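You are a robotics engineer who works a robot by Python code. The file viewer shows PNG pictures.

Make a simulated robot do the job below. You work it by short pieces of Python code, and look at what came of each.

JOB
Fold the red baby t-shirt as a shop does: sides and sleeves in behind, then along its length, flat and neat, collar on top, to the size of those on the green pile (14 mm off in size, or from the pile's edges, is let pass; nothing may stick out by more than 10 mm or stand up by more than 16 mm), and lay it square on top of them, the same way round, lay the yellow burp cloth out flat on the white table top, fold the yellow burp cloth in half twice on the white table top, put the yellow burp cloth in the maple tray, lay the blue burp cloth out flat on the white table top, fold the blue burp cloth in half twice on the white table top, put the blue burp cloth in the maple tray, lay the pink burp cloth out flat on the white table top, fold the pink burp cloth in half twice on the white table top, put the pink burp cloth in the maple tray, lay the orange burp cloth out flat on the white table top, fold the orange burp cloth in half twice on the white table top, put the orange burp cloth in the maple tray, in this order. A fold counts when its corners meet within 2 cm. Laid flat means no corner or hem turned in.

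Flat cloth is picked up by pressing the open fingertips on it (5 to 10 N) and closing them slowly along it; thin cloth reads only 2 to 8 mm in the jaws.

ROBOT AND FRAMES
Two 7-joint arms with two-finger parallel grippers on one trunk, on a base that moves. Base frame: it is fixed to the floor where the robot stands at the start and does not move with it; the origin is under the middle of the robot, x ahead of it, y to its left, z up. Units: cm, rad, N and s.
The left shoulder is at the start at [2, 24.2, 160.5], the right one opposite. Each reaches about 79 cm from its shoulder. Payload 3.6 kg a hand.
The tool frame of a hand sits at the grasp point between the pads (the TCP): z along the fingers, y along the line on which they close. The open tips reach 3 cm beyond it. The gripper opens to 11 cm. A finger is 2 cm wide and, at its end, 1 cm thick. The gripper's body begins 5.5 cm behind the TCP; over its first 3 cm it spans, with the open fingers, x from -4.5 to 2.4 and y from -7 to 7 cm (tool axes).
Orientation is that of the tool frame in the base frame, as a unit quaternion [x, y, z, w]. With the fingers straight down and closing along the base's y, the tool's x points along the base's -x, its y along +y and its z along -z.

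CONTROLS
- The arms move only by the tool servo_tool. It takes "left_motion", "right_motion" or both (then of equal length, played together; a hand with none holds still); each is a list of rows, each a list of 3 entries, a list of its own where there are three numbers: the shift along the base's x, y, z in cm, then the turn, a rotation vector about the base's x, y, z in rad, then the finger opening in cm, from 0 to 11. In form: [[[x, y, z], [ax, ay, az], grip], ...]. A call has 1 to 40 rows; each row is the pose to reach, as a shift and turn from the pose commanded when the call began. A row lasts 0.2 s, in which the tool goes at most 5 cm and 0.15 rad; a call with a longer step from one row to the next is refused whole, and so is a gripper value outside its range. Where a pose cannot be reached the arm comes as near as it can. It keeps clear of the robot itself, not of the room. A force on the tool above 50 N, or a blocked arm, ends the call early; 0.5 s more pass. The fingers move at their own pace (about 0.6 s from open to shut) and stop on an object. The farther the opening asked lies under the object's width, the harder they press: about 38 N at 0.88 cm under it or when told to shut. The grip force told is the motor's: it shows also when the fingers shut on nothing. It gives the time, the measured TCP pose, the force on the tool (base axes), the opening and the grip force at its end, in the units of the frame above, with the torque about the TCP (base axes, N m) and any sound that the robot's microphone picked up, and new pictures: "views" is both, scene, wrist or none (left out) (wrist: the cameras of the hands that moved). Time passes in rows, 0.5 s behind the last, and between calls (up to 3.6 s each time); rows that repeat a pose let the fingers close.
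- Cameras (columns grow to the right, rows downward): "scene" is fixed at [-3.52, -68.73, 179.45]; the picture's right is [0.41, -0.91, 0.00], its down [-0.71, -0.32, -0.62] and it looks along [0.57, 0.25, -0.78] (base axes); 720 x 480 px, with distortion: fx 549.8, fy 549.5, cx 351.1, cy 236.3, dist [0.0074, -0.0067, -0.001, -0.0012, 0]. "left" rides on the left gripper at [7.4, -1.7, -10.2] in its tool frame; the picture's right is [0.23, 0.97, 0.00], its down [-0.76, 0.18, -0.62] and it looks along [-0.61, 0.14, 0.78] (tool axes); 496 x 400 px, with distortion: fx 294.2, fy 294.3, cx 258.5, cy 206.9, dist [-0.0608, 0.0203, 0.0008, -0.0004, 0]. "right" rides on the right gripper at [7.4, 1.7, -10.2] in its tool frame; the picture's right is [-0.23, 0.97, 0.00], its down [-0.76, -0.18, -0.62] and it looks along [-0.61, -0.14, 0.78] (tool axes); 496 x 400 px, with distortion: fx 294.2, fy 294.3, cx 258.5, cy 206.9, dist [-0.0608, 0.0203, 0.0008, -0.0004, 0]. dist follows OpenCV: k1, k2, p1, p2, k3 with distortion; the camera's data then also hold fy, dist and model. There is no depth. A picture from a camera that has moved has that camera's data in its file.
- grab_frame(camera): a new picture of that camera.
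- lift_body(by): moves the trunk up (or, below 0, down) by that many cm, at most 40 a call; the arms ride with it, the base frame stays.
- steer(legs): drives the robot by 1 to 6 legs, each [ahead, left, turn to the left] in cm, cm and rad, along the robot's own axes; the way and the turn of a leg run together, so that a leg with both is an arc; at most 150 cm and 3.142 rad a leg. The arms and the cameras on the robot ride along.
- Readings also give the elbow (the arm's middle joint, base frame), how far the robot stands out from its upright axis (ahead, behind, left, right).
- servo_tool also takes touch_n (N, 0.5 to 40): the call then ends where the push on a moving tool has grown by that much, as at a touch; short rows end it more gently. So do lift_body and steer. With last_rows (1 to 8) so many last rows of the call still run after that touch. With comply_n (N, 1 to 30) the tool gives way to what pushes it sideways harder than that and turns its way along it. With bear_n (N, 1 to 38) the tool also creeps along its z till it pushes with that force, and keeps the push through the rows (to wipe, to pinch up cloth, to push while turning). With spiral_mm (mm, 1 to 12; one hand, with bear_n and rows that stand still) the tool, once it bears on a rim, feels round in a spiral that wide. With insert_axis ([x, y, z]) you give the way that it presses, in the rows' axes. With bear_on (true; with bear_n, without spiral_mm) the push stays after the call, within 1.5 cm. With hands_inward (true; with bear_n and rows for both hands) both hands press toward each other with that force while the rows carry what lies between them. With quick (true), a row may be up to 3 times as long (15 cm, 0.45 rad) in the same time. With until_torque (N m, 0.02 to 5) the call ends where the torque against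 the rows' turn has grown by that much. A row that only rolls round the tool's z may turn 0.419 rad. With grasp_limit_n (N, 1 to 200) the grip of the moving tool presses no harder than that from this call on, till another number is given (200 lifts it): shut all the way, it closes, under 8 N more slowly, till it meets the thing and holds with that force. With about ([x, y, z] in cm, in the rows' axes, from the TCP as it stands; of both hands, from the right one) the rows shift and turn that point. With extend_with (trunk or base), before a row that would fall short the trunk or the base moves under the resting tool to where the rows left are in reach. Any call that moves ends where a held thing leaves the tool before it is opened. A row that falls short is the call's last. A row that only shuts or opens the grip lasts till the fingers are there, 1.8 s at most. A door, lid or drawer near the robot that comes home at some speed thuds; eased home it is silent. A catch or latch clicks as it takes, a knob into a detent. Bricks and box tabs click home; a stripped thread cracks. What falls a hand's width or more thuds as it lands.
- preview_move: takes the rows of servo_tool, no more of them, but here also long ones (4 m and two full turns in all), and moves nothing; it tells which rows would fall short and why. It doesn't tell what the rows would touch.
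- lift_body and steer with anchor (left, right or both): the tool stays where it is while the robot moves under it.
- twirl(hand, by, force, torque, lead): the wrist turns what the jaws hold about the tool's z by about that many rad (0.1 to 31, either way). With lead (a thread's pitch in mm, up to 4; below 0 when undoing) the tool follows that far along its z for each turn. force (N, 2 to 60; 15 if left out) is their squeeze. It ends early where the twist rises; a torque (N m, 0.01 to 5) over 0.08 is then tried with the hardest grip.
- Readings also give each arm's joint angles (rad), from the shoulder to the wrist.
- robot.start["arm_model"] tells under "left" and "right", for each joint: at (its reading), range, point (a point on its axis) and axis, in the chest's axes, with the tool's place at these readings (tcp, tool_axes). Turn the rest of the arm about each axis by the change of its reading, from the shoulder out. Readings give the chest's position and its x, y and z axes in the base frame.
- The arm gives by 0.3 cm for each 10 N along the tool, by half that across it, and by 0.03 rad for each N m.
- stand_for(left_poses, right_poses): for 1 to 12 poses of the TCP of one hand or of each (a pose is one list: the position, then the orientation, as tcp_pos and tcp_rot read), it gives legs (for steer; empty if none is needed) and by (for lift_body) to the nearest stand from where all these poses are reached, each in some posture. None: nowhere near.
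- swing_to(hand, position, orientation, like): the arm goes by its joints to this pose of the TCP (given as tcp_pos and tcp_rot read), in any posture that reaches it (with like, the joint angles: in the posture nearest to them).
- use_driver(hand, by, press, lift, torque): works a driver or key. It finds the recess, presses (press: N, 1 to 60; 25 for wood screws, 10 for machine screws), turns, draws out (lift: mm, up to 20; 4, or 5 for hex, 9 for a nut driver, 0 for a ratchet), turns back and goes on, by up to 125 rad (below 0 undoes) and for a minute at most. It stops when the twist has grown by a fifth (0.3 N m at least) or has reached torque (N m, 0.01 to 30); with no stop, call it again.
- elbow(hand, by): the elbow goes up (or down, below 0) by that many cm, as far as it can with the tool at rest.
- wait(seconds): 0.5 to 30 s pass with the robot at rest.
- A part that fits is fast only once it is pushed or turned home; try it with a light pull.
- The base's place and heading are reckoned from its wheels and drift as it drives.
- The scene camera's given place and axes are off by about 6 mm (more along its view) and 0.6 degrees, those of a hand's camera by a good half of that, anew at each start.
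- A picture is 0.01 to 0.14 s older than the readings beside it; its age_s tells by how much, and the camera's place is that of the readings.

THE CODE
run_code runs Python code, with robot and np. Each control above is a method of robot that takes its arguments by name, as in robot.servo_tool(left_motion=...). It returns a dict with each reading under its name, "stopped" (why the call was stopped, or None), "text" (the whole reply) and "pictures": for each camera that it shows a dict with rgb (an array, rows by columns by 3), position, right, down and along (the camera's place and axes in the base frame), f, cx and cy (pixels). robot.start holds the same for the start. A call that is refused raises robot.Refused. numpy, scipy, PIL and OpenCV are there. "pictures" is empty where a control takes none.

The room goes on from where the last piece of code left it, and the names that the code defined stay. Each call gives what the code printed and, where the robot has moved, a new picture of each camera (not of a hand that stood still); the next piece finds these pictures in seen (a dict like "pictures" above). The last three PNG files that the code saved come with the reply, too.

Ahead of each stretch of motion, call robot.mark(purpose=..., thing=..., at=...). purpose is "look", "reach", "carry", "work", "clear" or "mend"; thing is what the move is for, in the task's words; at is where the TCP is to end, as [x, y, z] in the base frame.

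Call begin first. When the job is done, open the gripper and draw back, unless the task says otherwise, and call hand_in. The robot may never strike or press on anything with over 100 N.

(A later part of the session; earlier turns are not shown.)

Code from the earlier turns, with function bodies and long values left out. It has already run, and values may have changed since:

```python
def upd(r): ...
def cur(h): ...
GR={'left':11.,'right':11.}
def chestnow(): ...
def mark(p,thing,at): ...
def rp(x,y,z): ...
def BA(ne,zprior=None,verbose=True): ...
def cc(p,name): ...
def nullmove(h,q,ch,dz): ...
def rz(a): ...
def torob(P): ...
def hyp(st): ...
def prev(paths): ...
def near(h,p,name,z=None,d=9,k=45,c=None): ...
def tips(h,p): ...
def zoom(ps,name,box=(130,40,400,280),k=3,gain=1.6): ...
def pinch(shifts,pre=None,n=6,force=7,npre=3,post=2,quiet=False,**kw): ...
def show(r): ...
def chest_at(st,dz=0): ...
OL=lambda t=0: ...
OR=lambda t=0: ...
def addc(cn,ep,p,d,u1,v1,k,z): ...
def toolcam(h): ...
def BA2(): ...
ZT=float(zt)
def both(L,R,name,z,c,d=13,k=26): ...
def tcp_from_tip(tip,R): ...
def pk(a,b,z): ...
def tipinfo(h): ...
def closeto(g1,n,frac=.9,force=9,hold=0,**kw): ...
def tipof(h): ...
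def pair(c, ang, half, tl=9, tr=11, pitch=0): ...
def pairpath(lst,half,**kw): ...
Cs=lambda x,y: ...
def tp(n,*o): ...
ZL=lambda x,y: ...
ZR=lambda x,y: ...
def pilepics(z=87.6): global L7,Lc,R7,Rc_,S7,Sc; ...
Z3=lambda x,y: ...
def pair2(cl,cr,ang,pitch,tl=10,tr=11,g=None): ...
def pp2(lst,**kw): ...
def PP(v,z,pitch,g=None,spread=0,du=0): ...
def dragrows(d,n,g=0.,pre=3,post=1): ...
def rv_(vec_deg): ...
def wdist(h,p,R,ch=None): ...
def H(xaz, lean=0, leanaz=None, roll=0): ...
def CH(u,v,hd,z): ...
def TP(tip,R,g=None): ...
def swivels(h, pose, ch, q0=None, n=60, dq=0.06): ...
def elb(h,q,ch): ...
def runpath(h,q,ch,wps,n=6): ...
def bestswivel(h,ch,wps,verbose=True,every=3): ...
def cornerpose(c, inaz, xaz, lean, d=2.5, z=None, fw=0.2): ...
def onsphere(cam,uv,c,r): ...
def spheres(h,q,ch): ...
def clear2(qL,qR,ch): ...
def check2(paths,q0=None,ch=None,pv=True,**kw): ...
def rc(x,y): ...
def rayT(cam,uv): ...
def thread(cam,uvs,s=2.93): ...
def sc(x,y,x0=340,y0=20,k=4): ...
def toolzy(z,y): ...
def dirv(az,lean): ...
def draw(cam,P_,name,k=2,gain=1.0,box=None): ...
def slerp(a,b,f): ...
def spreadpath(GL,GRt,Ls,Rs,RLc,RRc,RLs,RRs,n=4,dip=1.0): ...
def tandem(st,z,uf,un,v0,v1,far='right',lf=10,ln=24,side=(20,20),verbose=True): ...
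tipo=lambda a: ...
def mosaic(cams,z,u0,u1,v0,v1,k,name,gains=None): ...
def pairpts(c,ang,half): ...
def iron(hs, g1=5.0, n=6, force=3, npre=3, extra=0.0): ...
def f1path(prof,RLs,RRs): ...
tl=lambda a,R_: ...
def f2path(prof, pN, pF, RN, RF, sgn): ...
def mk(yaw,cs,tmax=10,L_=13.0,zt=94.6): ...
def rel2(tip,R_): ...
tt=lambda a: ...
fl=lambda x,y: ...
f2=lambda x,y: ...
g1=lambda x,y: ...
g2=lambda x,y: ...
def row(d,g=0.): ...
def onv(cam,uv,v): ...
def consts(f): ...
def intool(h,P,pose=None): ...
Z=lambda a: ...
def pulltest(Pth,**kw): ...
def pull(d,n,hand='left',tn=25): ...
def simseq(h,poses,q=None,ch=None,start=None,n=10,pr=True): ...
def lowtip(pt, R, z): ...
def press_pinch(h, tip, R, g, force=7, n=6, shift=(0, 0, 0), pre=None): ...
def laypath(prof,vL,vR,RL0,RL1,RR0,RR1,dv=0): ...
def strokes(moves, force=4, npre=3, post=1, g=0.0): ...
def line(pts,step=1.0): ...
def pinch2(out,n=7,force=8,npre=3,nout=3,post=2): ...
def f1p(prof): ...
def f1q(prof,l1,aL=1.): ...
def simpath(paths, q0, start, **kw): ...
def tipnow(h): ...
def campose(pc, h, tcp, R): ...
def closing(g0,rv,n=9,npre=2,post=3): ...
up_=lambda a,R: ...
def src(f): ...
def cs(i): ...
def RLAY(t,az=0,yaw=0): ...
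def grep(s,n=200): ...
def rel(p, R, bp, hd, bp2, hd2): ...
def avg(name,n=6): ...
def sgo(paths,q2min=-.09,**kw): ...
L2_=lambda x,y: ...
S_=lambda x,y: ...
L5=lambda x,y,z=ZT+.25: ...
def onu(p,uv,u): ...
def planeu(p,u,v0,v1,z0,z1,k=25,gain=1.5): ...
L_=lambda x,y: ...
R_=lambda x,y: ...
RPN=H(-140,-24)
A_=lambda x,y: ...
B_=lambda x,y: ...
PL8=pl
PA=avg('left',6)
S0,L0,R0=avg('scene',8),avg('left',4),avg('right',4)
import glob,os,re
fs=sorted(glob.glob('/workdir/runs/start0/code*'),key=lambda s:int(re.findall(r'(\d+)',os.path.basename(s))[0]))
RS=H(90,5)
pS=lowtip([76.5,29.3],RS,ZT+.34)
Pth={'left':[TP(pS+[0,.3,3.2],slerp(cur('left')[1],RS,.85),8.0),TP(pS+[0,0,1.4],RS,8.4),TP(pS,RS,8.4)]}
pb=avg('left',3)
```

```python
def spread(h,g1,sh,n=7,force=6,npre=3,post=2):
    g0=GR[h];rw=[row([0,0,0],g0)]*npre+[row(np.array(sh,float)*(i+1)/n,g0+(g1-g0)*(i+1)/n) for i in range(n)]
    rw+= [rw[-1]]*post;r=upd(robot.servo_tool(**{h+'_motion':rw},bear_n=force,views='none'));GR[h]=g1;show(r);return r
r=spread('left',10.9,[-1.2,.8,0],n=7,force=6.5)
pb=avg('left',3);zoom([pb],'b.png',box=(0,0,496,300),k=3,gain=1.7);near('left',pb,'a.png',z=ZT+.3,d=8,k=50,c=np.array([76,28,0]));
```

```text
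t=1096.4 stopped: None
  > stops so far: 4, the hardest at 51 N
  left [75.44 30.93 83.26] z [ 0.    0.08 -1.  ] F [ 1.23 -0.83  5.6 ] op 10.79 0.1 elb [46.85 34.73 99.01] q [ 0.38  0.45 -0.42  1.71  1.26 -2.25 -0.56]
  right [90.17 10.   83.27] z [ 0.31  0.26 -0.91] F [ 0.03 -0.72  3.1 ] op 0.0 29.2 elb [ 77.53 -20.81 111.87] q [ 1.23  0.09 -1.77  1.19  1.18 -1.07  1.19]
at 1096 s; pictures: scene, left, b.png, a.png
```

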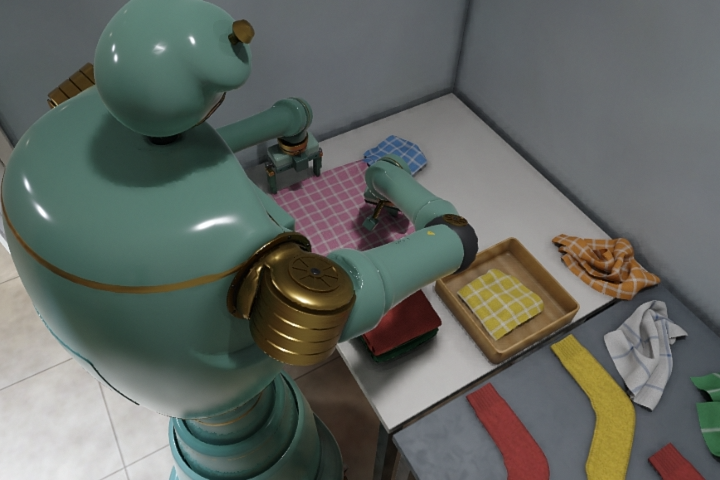

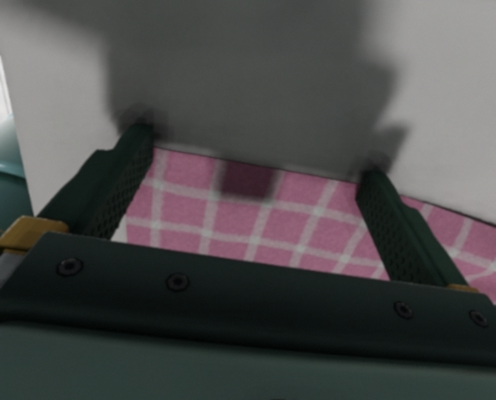

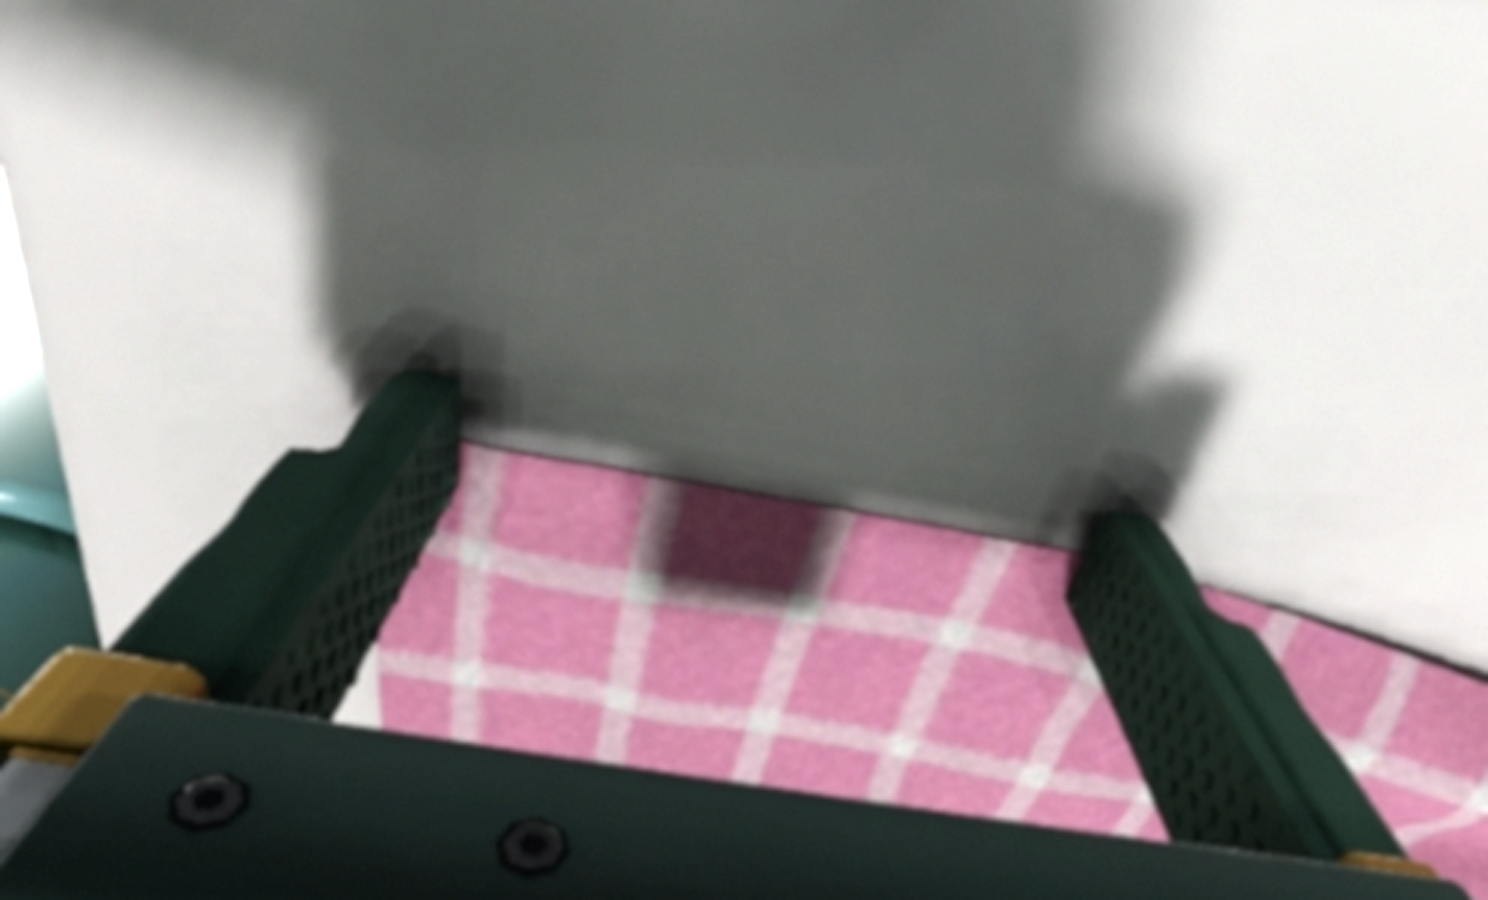

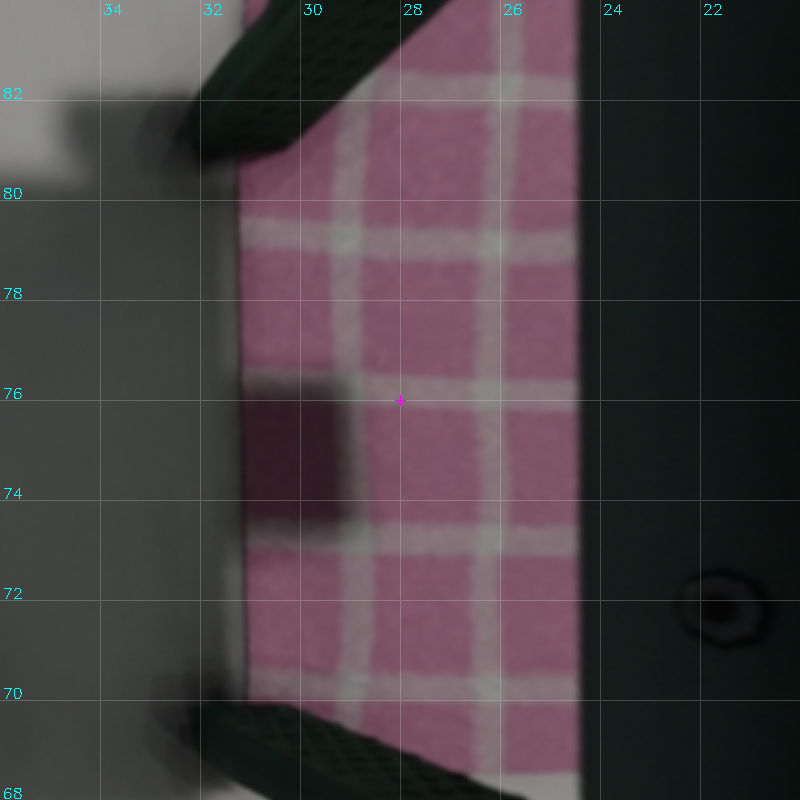

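```python
R0=avg('right',4);S0=avg('scene',6)
zoom([R0],'b.png',box=(160,60,496,280),k=4.5,gain=1.4)
mosaic([cc(S0,'scene'),cc(R0,'right')],ZT+.3,66,112,0,38,20,'m.png')
RL1=H(90,18);RR1=H(-90,10)
tl_,tr_=tipnow('left'),tipnow('right')
Pth={'left':[TP(tl_+[0,0,1.6],RS,10.8),TP([79,30.5,86.5],slerp(RS,RL1,.6),6),TP([83,29.8,90],RL1,3.4)],'right':[TP(tr_+[0,0,1.6],RPN,0),TP([87,7.5,86.5],slerp(RPN,RR1,.6),1.5),TP([82,5,89],RR1,3.4)]}
check2(Pth,step=3);
```

```text
12 rows: every row is in reach
  left q_end [ 0.71  0.29 -0.57  1.6   1.54 -2.85 -0.05] elb [ 56.8  31.7 102.2] | arm max v 40.6, elbow min z 98.8, q2min 0.29 q4min 1.60 q6 -2.85..-2.28 err 0.0
  right q_end [ 1.48  0.04 -1.82  1.37  1.99 -1.75  0.56] elb [ 79.7 -18.7 119.2] | arm max v 15.7, elbow min z 112.1, q2min 0.04 q4min 1.20 q6 -1.75..-1.08 err 0.0
  clearance 4.6 (11, 11) row 11
at 1096 s; pictures: scene, b.png, m.png
```

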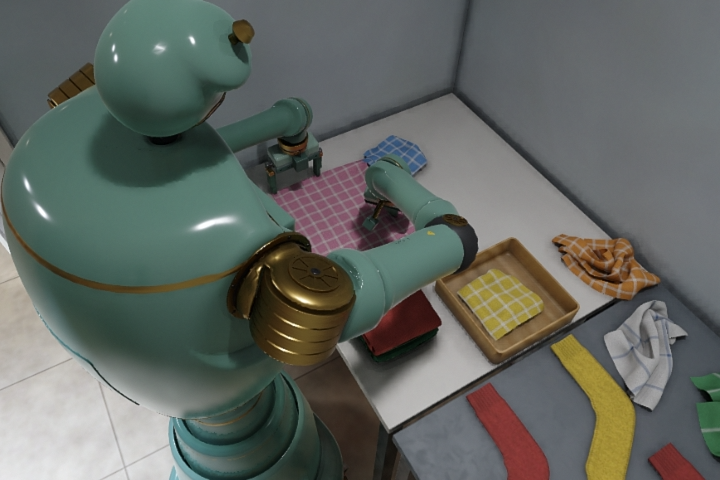

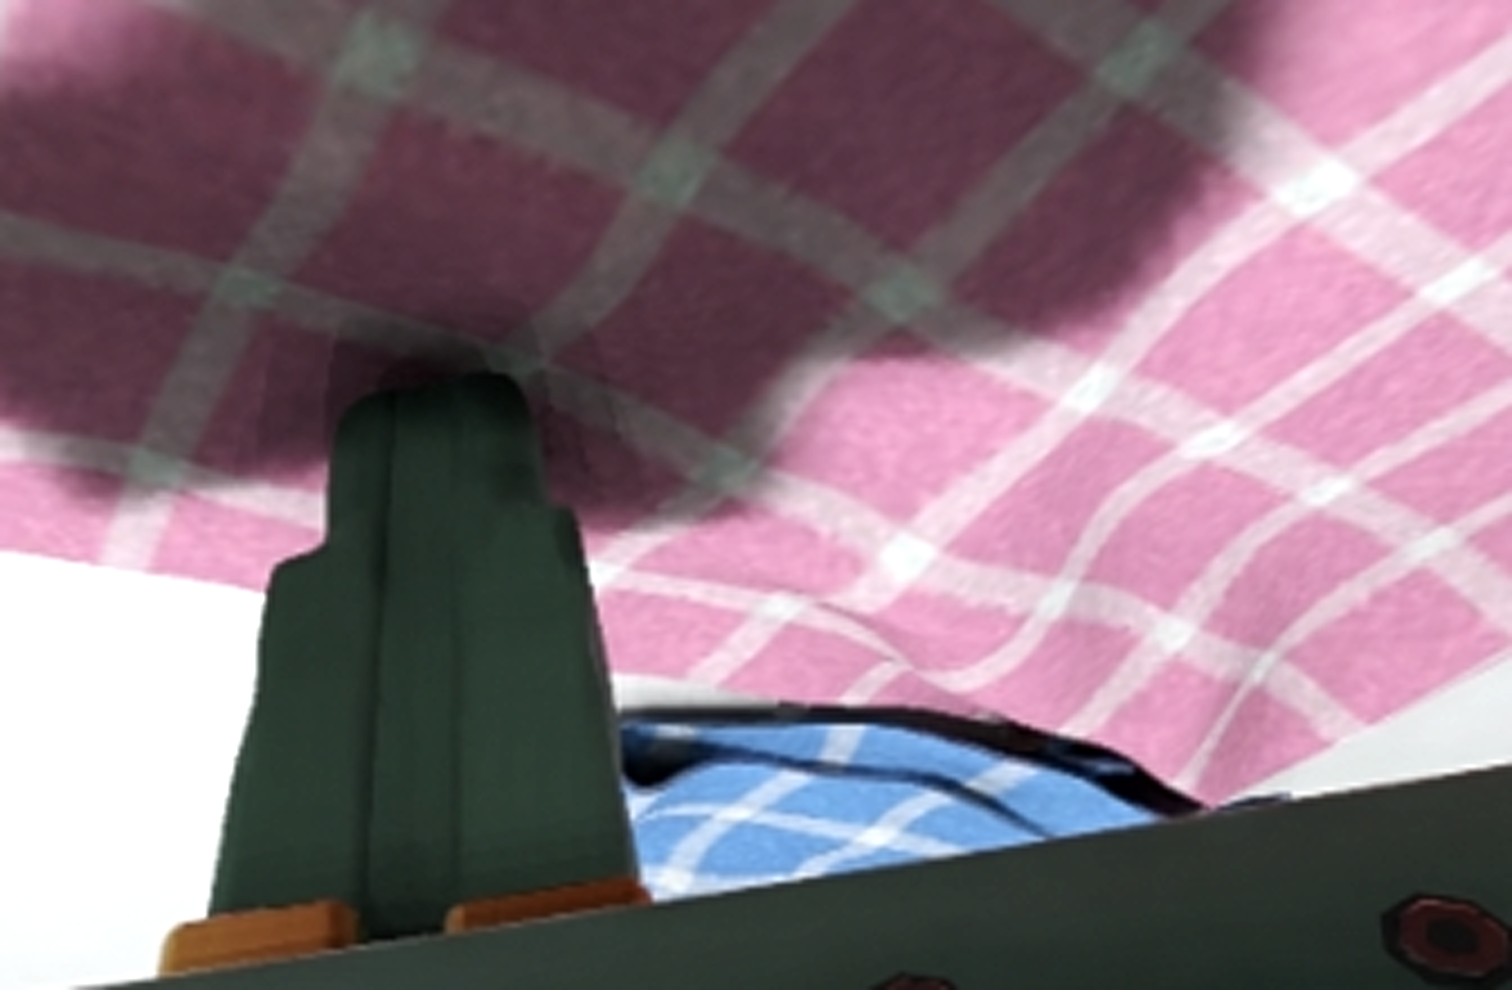

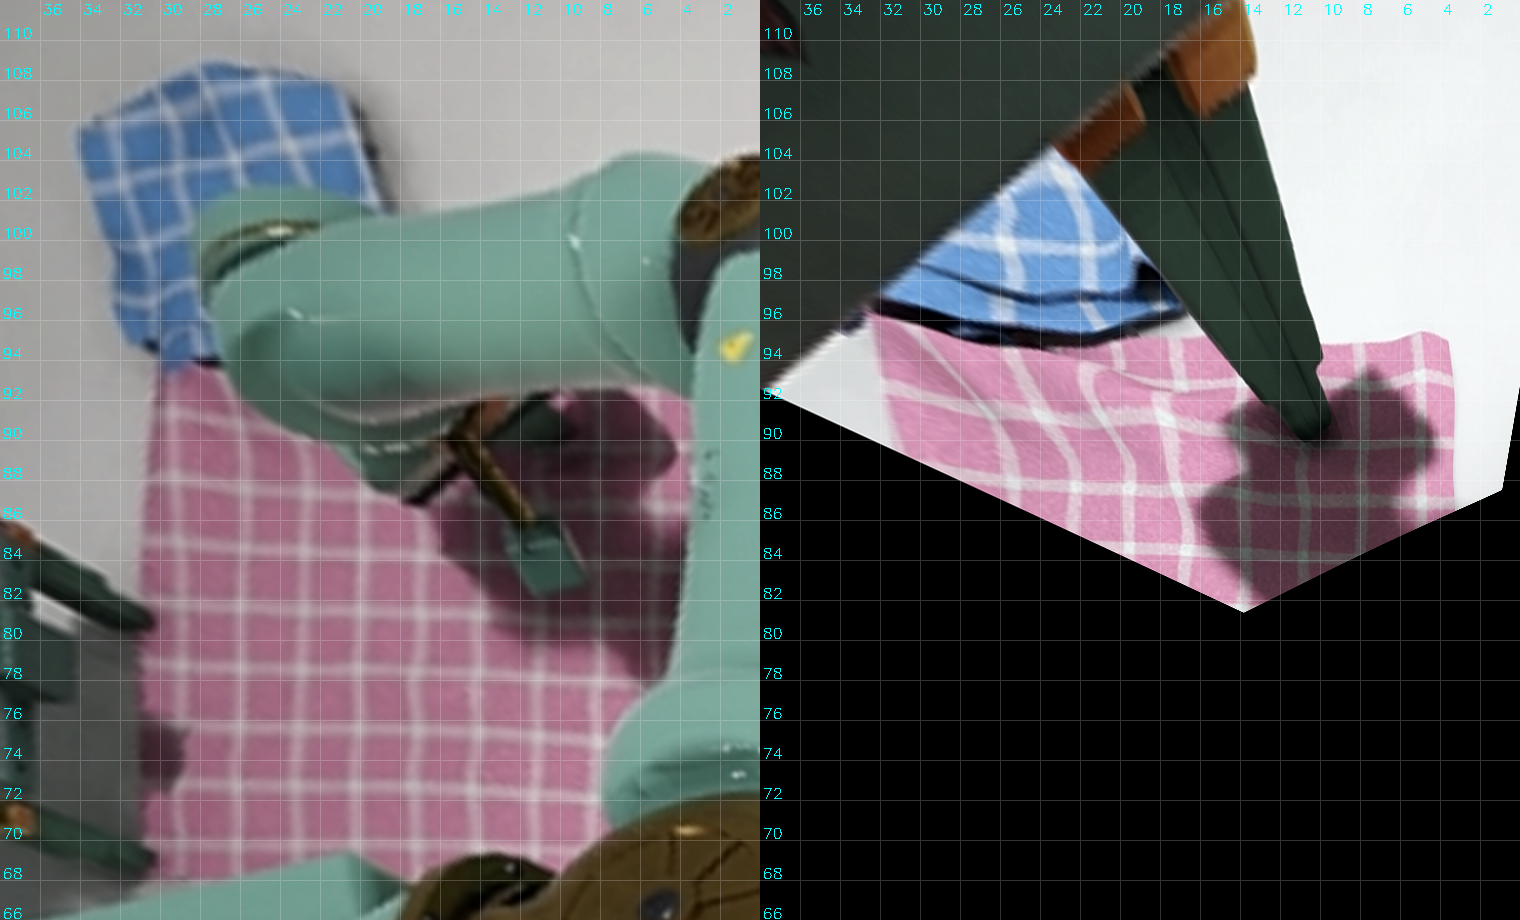

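```python
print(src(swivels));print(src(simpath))
ch=chestnow()
for lean in(12,18):
  print('lean',lean);RL1=H(90,lean)
  simseq('left',[TP([82.5,29.8,86.5],tl(10,RL1)),TP([82,29.7,80.4],RL1),TP([86,29.3,88],tl(10,RL1)),TP([91,29,92],tl(18,RL1)),TP([95,28.8,93.3],tl(22,RL1)),TP([90,28.8,89.5],tl(25,RL1)),TP([85,28.8,85],tl(25,RL1)),TP([80,28.8,81.4],tl(22,RL1))]);
simseq('right',[TP([82,5,87],RR1),TP([82,5,80.3],RR1),TP([86,5,88],tl(10,RR1)),TP([95,5,93.3],tl(22,RR1)),TP([85,5,85],tl(28,RR1)),TP([80,5,81.4],tl(28,RR1))]);
```

```text
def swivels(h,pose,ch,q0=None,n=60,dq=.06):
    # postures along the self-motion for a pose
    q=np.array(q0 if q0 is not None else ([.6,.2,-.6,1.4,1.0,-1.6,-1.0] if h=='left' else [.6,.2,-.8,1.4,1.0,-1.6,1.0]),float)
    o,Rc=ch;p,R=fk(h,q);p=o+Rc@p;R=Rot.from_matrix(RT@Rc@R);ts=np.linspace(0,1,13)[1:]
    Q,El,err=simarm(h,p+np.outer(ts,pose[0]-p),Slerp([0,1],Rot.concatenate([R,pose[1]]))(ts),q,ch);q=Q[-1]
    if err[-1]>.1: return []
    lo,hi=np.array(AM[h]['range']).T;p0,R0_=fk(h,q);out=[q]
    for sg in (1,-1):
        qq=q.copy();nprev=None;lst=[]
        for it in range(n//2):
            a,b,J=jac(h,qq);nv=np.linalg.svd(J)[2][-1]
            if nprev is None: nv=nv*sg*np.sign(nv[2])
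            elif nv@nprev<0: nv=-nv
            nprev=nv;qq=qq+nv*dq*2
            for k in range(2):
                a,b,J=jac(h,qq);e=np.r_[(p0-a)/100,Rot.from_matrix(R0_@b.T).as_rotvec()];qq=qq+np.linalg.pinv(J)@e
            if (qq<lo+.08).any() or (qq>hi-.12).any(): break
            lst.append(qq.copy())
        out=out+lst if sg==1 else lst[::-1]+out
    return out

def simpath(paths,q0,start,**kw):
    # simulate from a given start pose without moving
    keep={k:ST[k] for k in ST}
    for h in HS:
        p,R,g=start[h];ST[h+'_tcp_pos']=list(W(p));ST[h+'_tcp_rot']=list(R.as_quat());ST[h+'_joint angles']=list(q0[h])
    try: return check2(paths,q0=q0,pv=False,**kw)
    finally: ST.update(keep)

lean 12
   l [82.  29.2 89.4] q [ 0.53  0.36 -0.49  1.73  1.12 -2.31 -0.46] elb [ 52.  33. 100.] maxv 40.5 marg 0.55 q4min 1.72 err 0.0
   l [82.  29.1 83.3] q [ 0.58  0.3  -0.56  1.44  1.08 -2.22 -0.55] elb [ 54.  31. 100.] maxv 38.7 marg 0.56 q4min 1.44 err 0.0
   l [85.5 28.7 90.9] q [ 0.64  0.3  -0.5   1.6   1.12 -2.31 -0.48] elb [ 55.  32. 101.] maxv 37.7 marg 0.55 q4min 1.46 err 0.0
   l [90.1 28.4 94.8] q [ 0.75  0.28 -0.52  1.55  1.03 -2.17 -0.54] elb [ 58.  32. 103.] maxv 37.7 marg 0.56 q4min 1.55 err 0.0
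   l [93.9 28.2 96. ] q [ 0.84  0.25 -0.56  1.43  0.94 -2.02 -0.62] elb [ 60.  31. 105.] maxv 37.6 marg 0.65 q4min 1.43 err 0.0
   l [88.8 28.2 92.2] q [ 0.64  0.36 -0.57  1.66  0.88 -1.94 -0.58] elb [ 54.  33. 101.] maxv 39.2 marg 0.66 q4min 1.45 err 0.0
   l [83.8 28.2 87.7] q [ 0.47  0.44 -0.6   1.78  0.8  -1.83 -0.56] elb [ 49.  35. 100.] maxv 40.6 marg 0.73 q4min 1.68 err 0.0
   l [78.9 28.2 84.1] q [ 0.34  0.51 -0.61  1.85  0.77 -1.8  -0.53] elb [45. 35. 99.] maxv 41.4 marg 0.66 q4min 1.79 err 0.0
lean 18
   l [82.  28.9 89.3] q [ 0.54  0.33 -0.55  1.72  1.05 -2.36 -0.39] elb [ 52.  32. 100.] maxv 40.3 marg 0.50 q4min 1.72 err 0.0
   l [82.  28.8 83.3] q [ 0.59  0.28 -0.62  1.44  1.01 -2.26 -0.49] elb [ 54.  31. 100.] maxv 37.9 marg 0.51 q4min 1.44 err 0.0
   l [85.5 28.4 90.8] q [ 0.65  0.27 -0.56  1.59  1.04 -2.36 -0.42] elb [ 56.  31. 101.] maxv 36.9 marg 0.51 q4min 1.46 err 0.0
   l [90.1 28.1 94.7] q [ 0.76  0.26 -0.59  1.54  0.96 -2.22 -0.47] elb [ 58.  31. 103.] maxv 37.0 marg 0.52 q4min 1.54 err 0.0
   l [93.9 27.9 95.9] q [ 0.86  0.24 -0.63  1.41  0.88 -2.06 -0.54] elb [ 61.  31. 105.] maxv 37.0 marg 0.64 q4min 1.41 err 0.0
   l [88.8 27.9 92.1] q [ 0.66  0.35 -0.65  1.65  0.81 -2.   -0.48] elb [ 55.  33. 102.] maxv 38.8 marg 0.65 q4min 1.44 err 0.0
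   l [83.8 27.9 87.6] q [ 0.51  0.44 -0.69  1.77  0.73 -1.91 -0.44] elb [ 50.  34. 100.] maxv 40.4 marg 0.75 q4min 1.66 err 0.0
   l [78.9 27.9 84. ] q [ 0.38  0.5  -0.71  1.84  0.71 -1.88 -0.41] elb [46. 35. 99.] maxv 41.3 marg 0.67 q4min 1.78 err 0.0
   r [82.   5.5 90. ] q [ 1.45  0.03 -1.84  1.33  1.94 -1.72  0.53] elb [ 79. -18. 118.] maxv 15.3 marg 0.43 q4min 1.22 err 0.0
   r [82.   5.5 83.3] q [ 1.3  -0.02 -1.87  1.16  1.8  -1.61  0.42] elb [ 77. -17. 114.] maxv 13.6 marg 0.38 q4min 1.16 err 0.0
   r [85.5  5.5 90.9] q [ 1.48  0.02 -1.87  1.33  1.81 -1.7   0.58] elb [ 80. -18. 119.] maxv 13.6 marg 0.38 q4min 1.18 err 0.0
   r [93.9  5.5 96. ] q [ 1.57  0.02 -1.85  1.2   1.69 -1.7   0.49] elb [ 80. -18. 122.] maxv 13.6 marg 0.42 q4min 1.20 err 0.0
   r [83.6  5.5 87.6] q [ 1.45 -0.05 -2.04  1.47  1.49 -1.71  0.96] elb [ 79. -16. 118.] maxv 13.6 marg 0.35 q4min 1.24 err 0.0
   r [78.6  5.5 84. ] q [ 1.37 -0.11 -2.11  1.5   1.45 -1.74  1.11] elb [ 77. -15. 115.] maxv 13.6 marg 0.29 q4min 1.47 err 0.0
at 1096 s; pictures: none, as the robot has not moved
```

```python
RL1=H(90,16);RR1=H(-90,10)
tl_,tr_=tipnow('left'),tipnow('right')
Pth={'left':[TP(tl_+[0,0,1.6],RS,10.8),TP([79,30.8,85.5],slerp(RS,tl(14,RL1),.6),6),TP([84,30.2,88],tl(16,RL1),3.4)],'right':[TP(tr_+[0,0,1.6],RPN,0),TP([87,7.5,86],slerp(RPN,RR1,.6),1.5),TP([82,5,88],RR1,3.4)]}
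check2(Pth,step=3,pv=False)
mark('reach','pink burp cloth',tcp_from_tip(np.array([82,5,80.3]),RR1))
r=sgo(Pth,step=[1.2,3,3])
S0,L0,R0=avg('scene',6),avg('left',5),avg('right',4)
mosaic([cc(S0,'scene'),cc(L0,'left'),cc(R0,'right')],ZT+.3,64,112,0,36,18,'m.png',gains=[1.3,1.6,1.3])
zoom([L0],'b.png',box=(100,0,496,330),k=4,gain=1.7)
```

```text
left q_end [ 0.54  0.38 -0.54  1.77  1.   -2.23 -0.45] elb [ 52.   33.3 100.1] | arm max v 40.7, elbow min z 98.8, q2min 0.38 q4min 1.72 q6 -2.36..-2.23 err 0.0
  right q_end [ 1.46  0.03 -1.83  1.35  1.96 -1.74  0.55] elb [ 79.5 -18.6 118.6] | arm max v 15.7, elbow min z 112.1, q2min 0.03 q4min 1.20 q6 -1.74..-1.08 err 0.0
  clearance 6.2 (11, 11) row 11
t=1099.6 stopped: None
  > stops so far: 4, the hardest at 51 N
  left [83.09 29.47 90.3 ] z [ 0.26  0.28 -0.92] F [0.2 0.4 0.1] op 3.35 0.1 elb [51.9  33.48 99.72] q [ 0.54  0.39 -0.55  1.77  1.   -2.22 -0.45]
  right [82.13  5.53 90.81] z [ 0.   -0.17 -0.99] F [-0.38  0.34  0.2 ] op 3.37 0.1 elb [ 79.62 -18.53 117.97] q [ 1.45  0.04 -1.81  1.35  1.95 -1.76  0.56]
at 1100 s; pictures: scene, right, left, m.png, b.png
```

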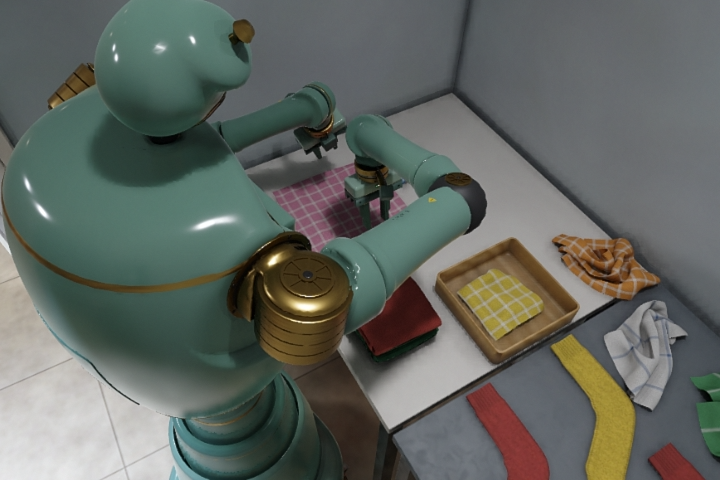

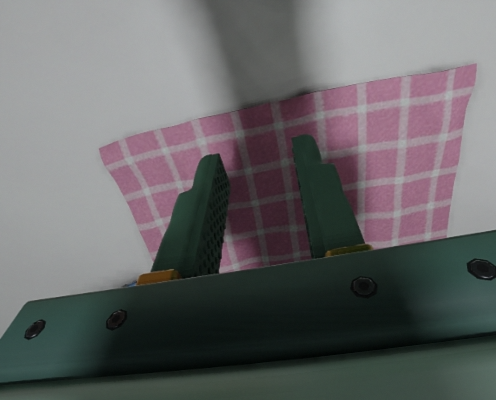

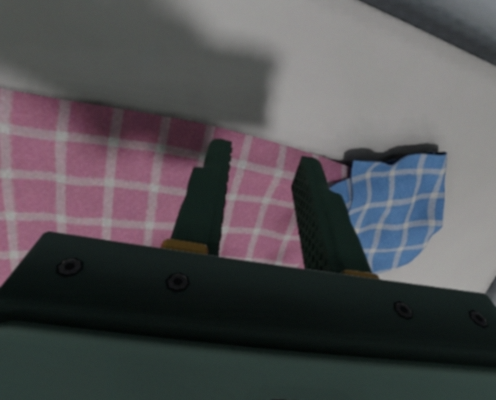

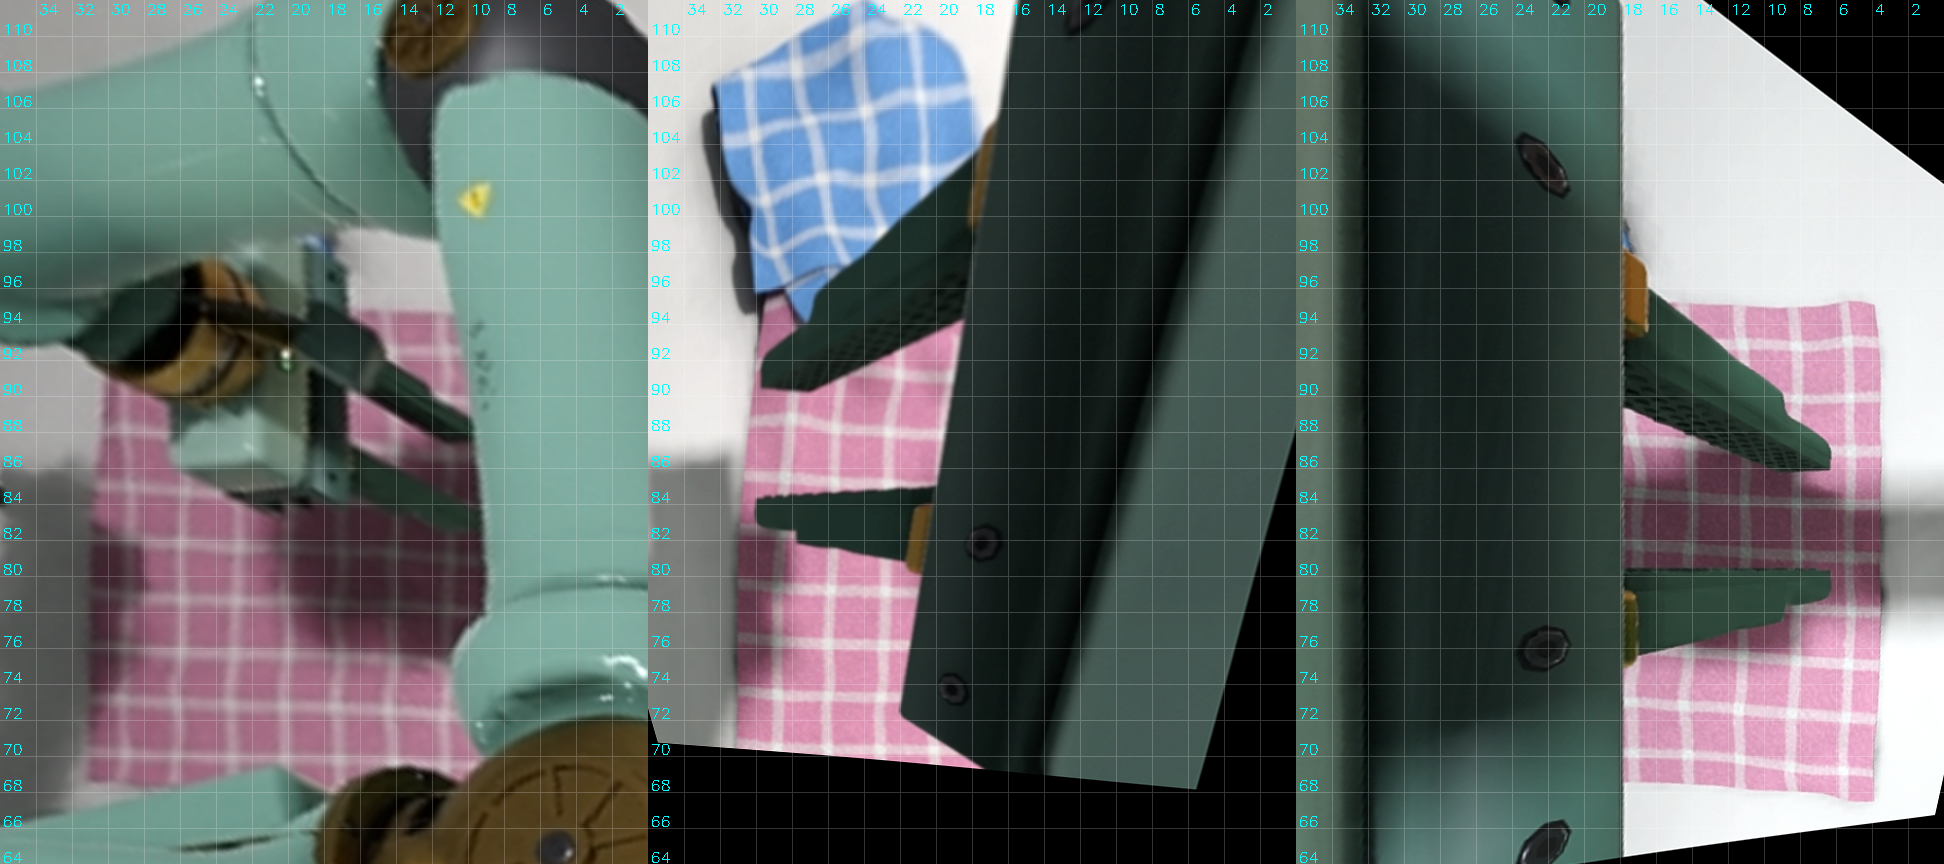

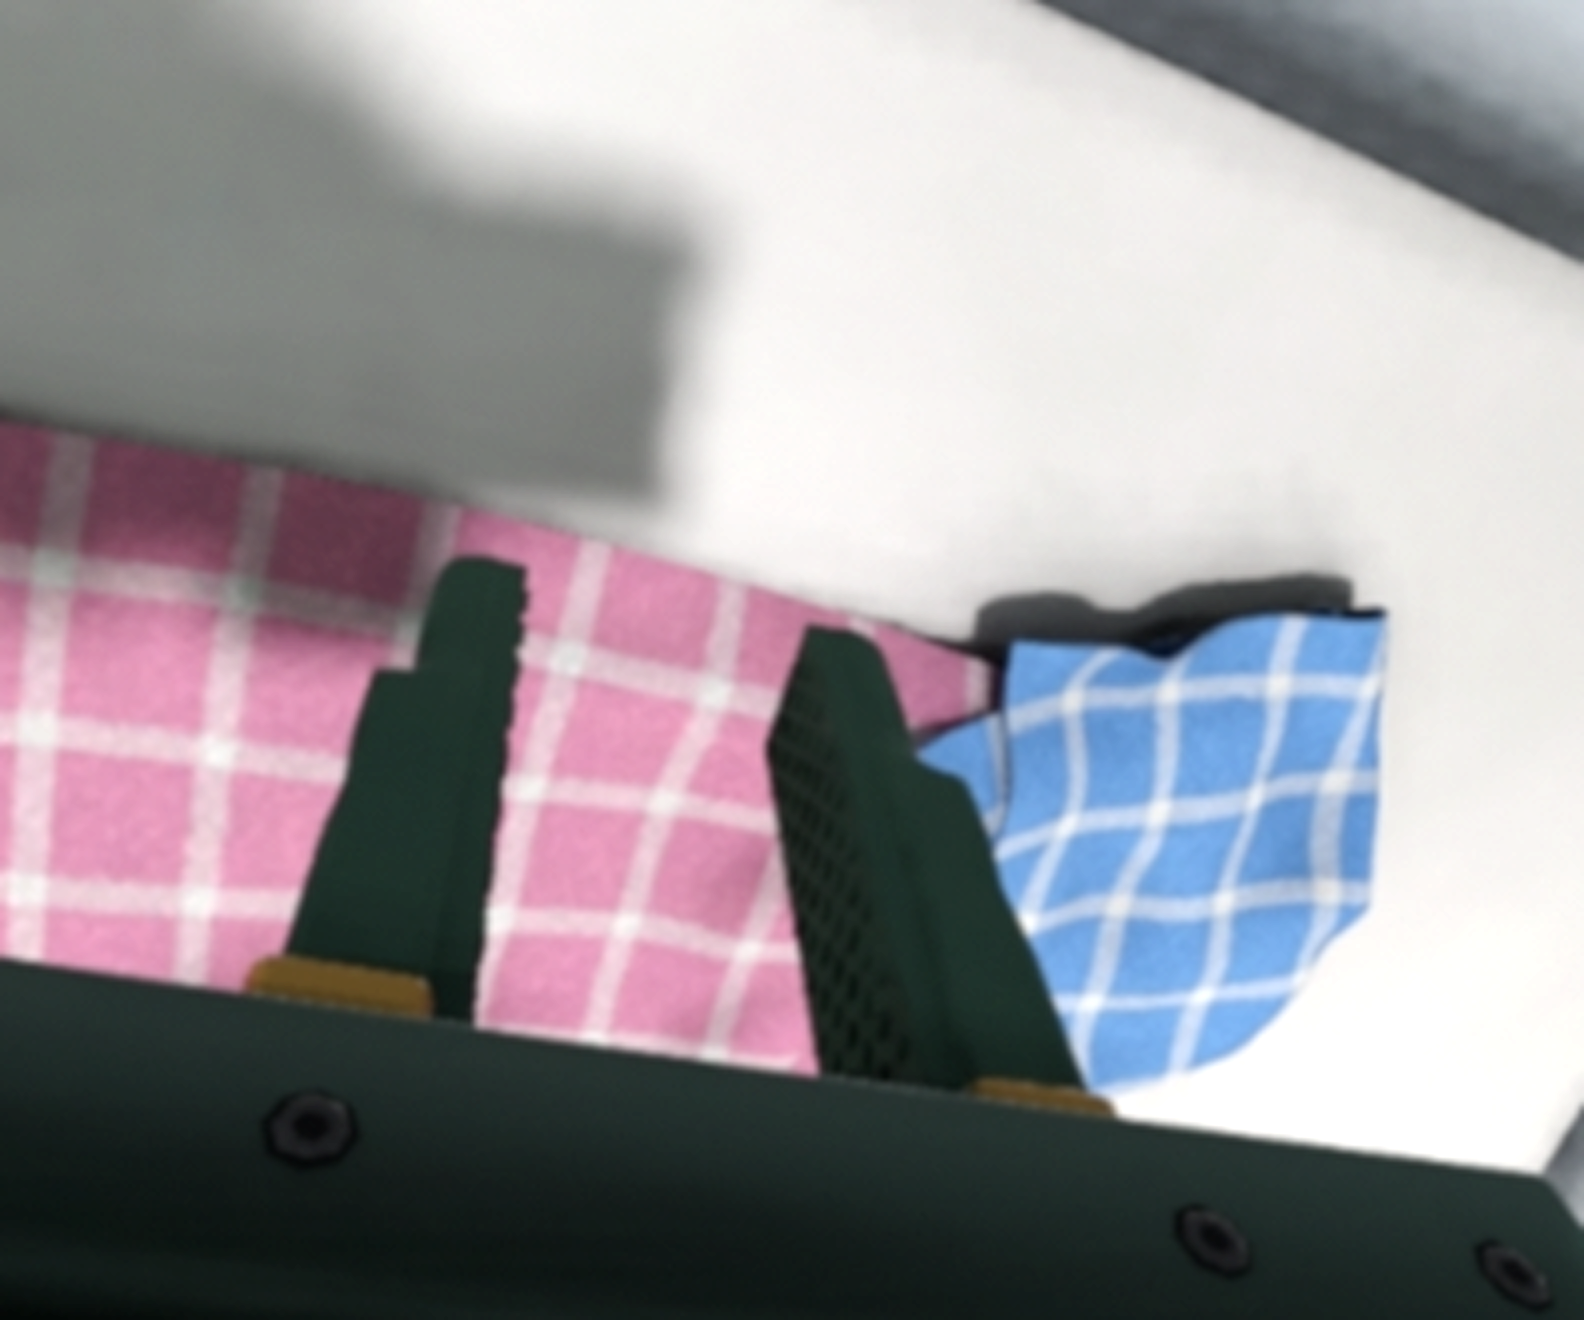

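```python
zoom([PL8],'a.png',box=(110,30,330,200),k=7,gain=2.0)
zoom([PA],'b.png',box=(150,30,400,230),k=6,gain=2.0)
zoom([avg('left',16)],'c.png',box=(290,120,400,230),k=11,gain=2.2)
```

```text
at 1100 s; pictures: a.png, b.png, c.png
```

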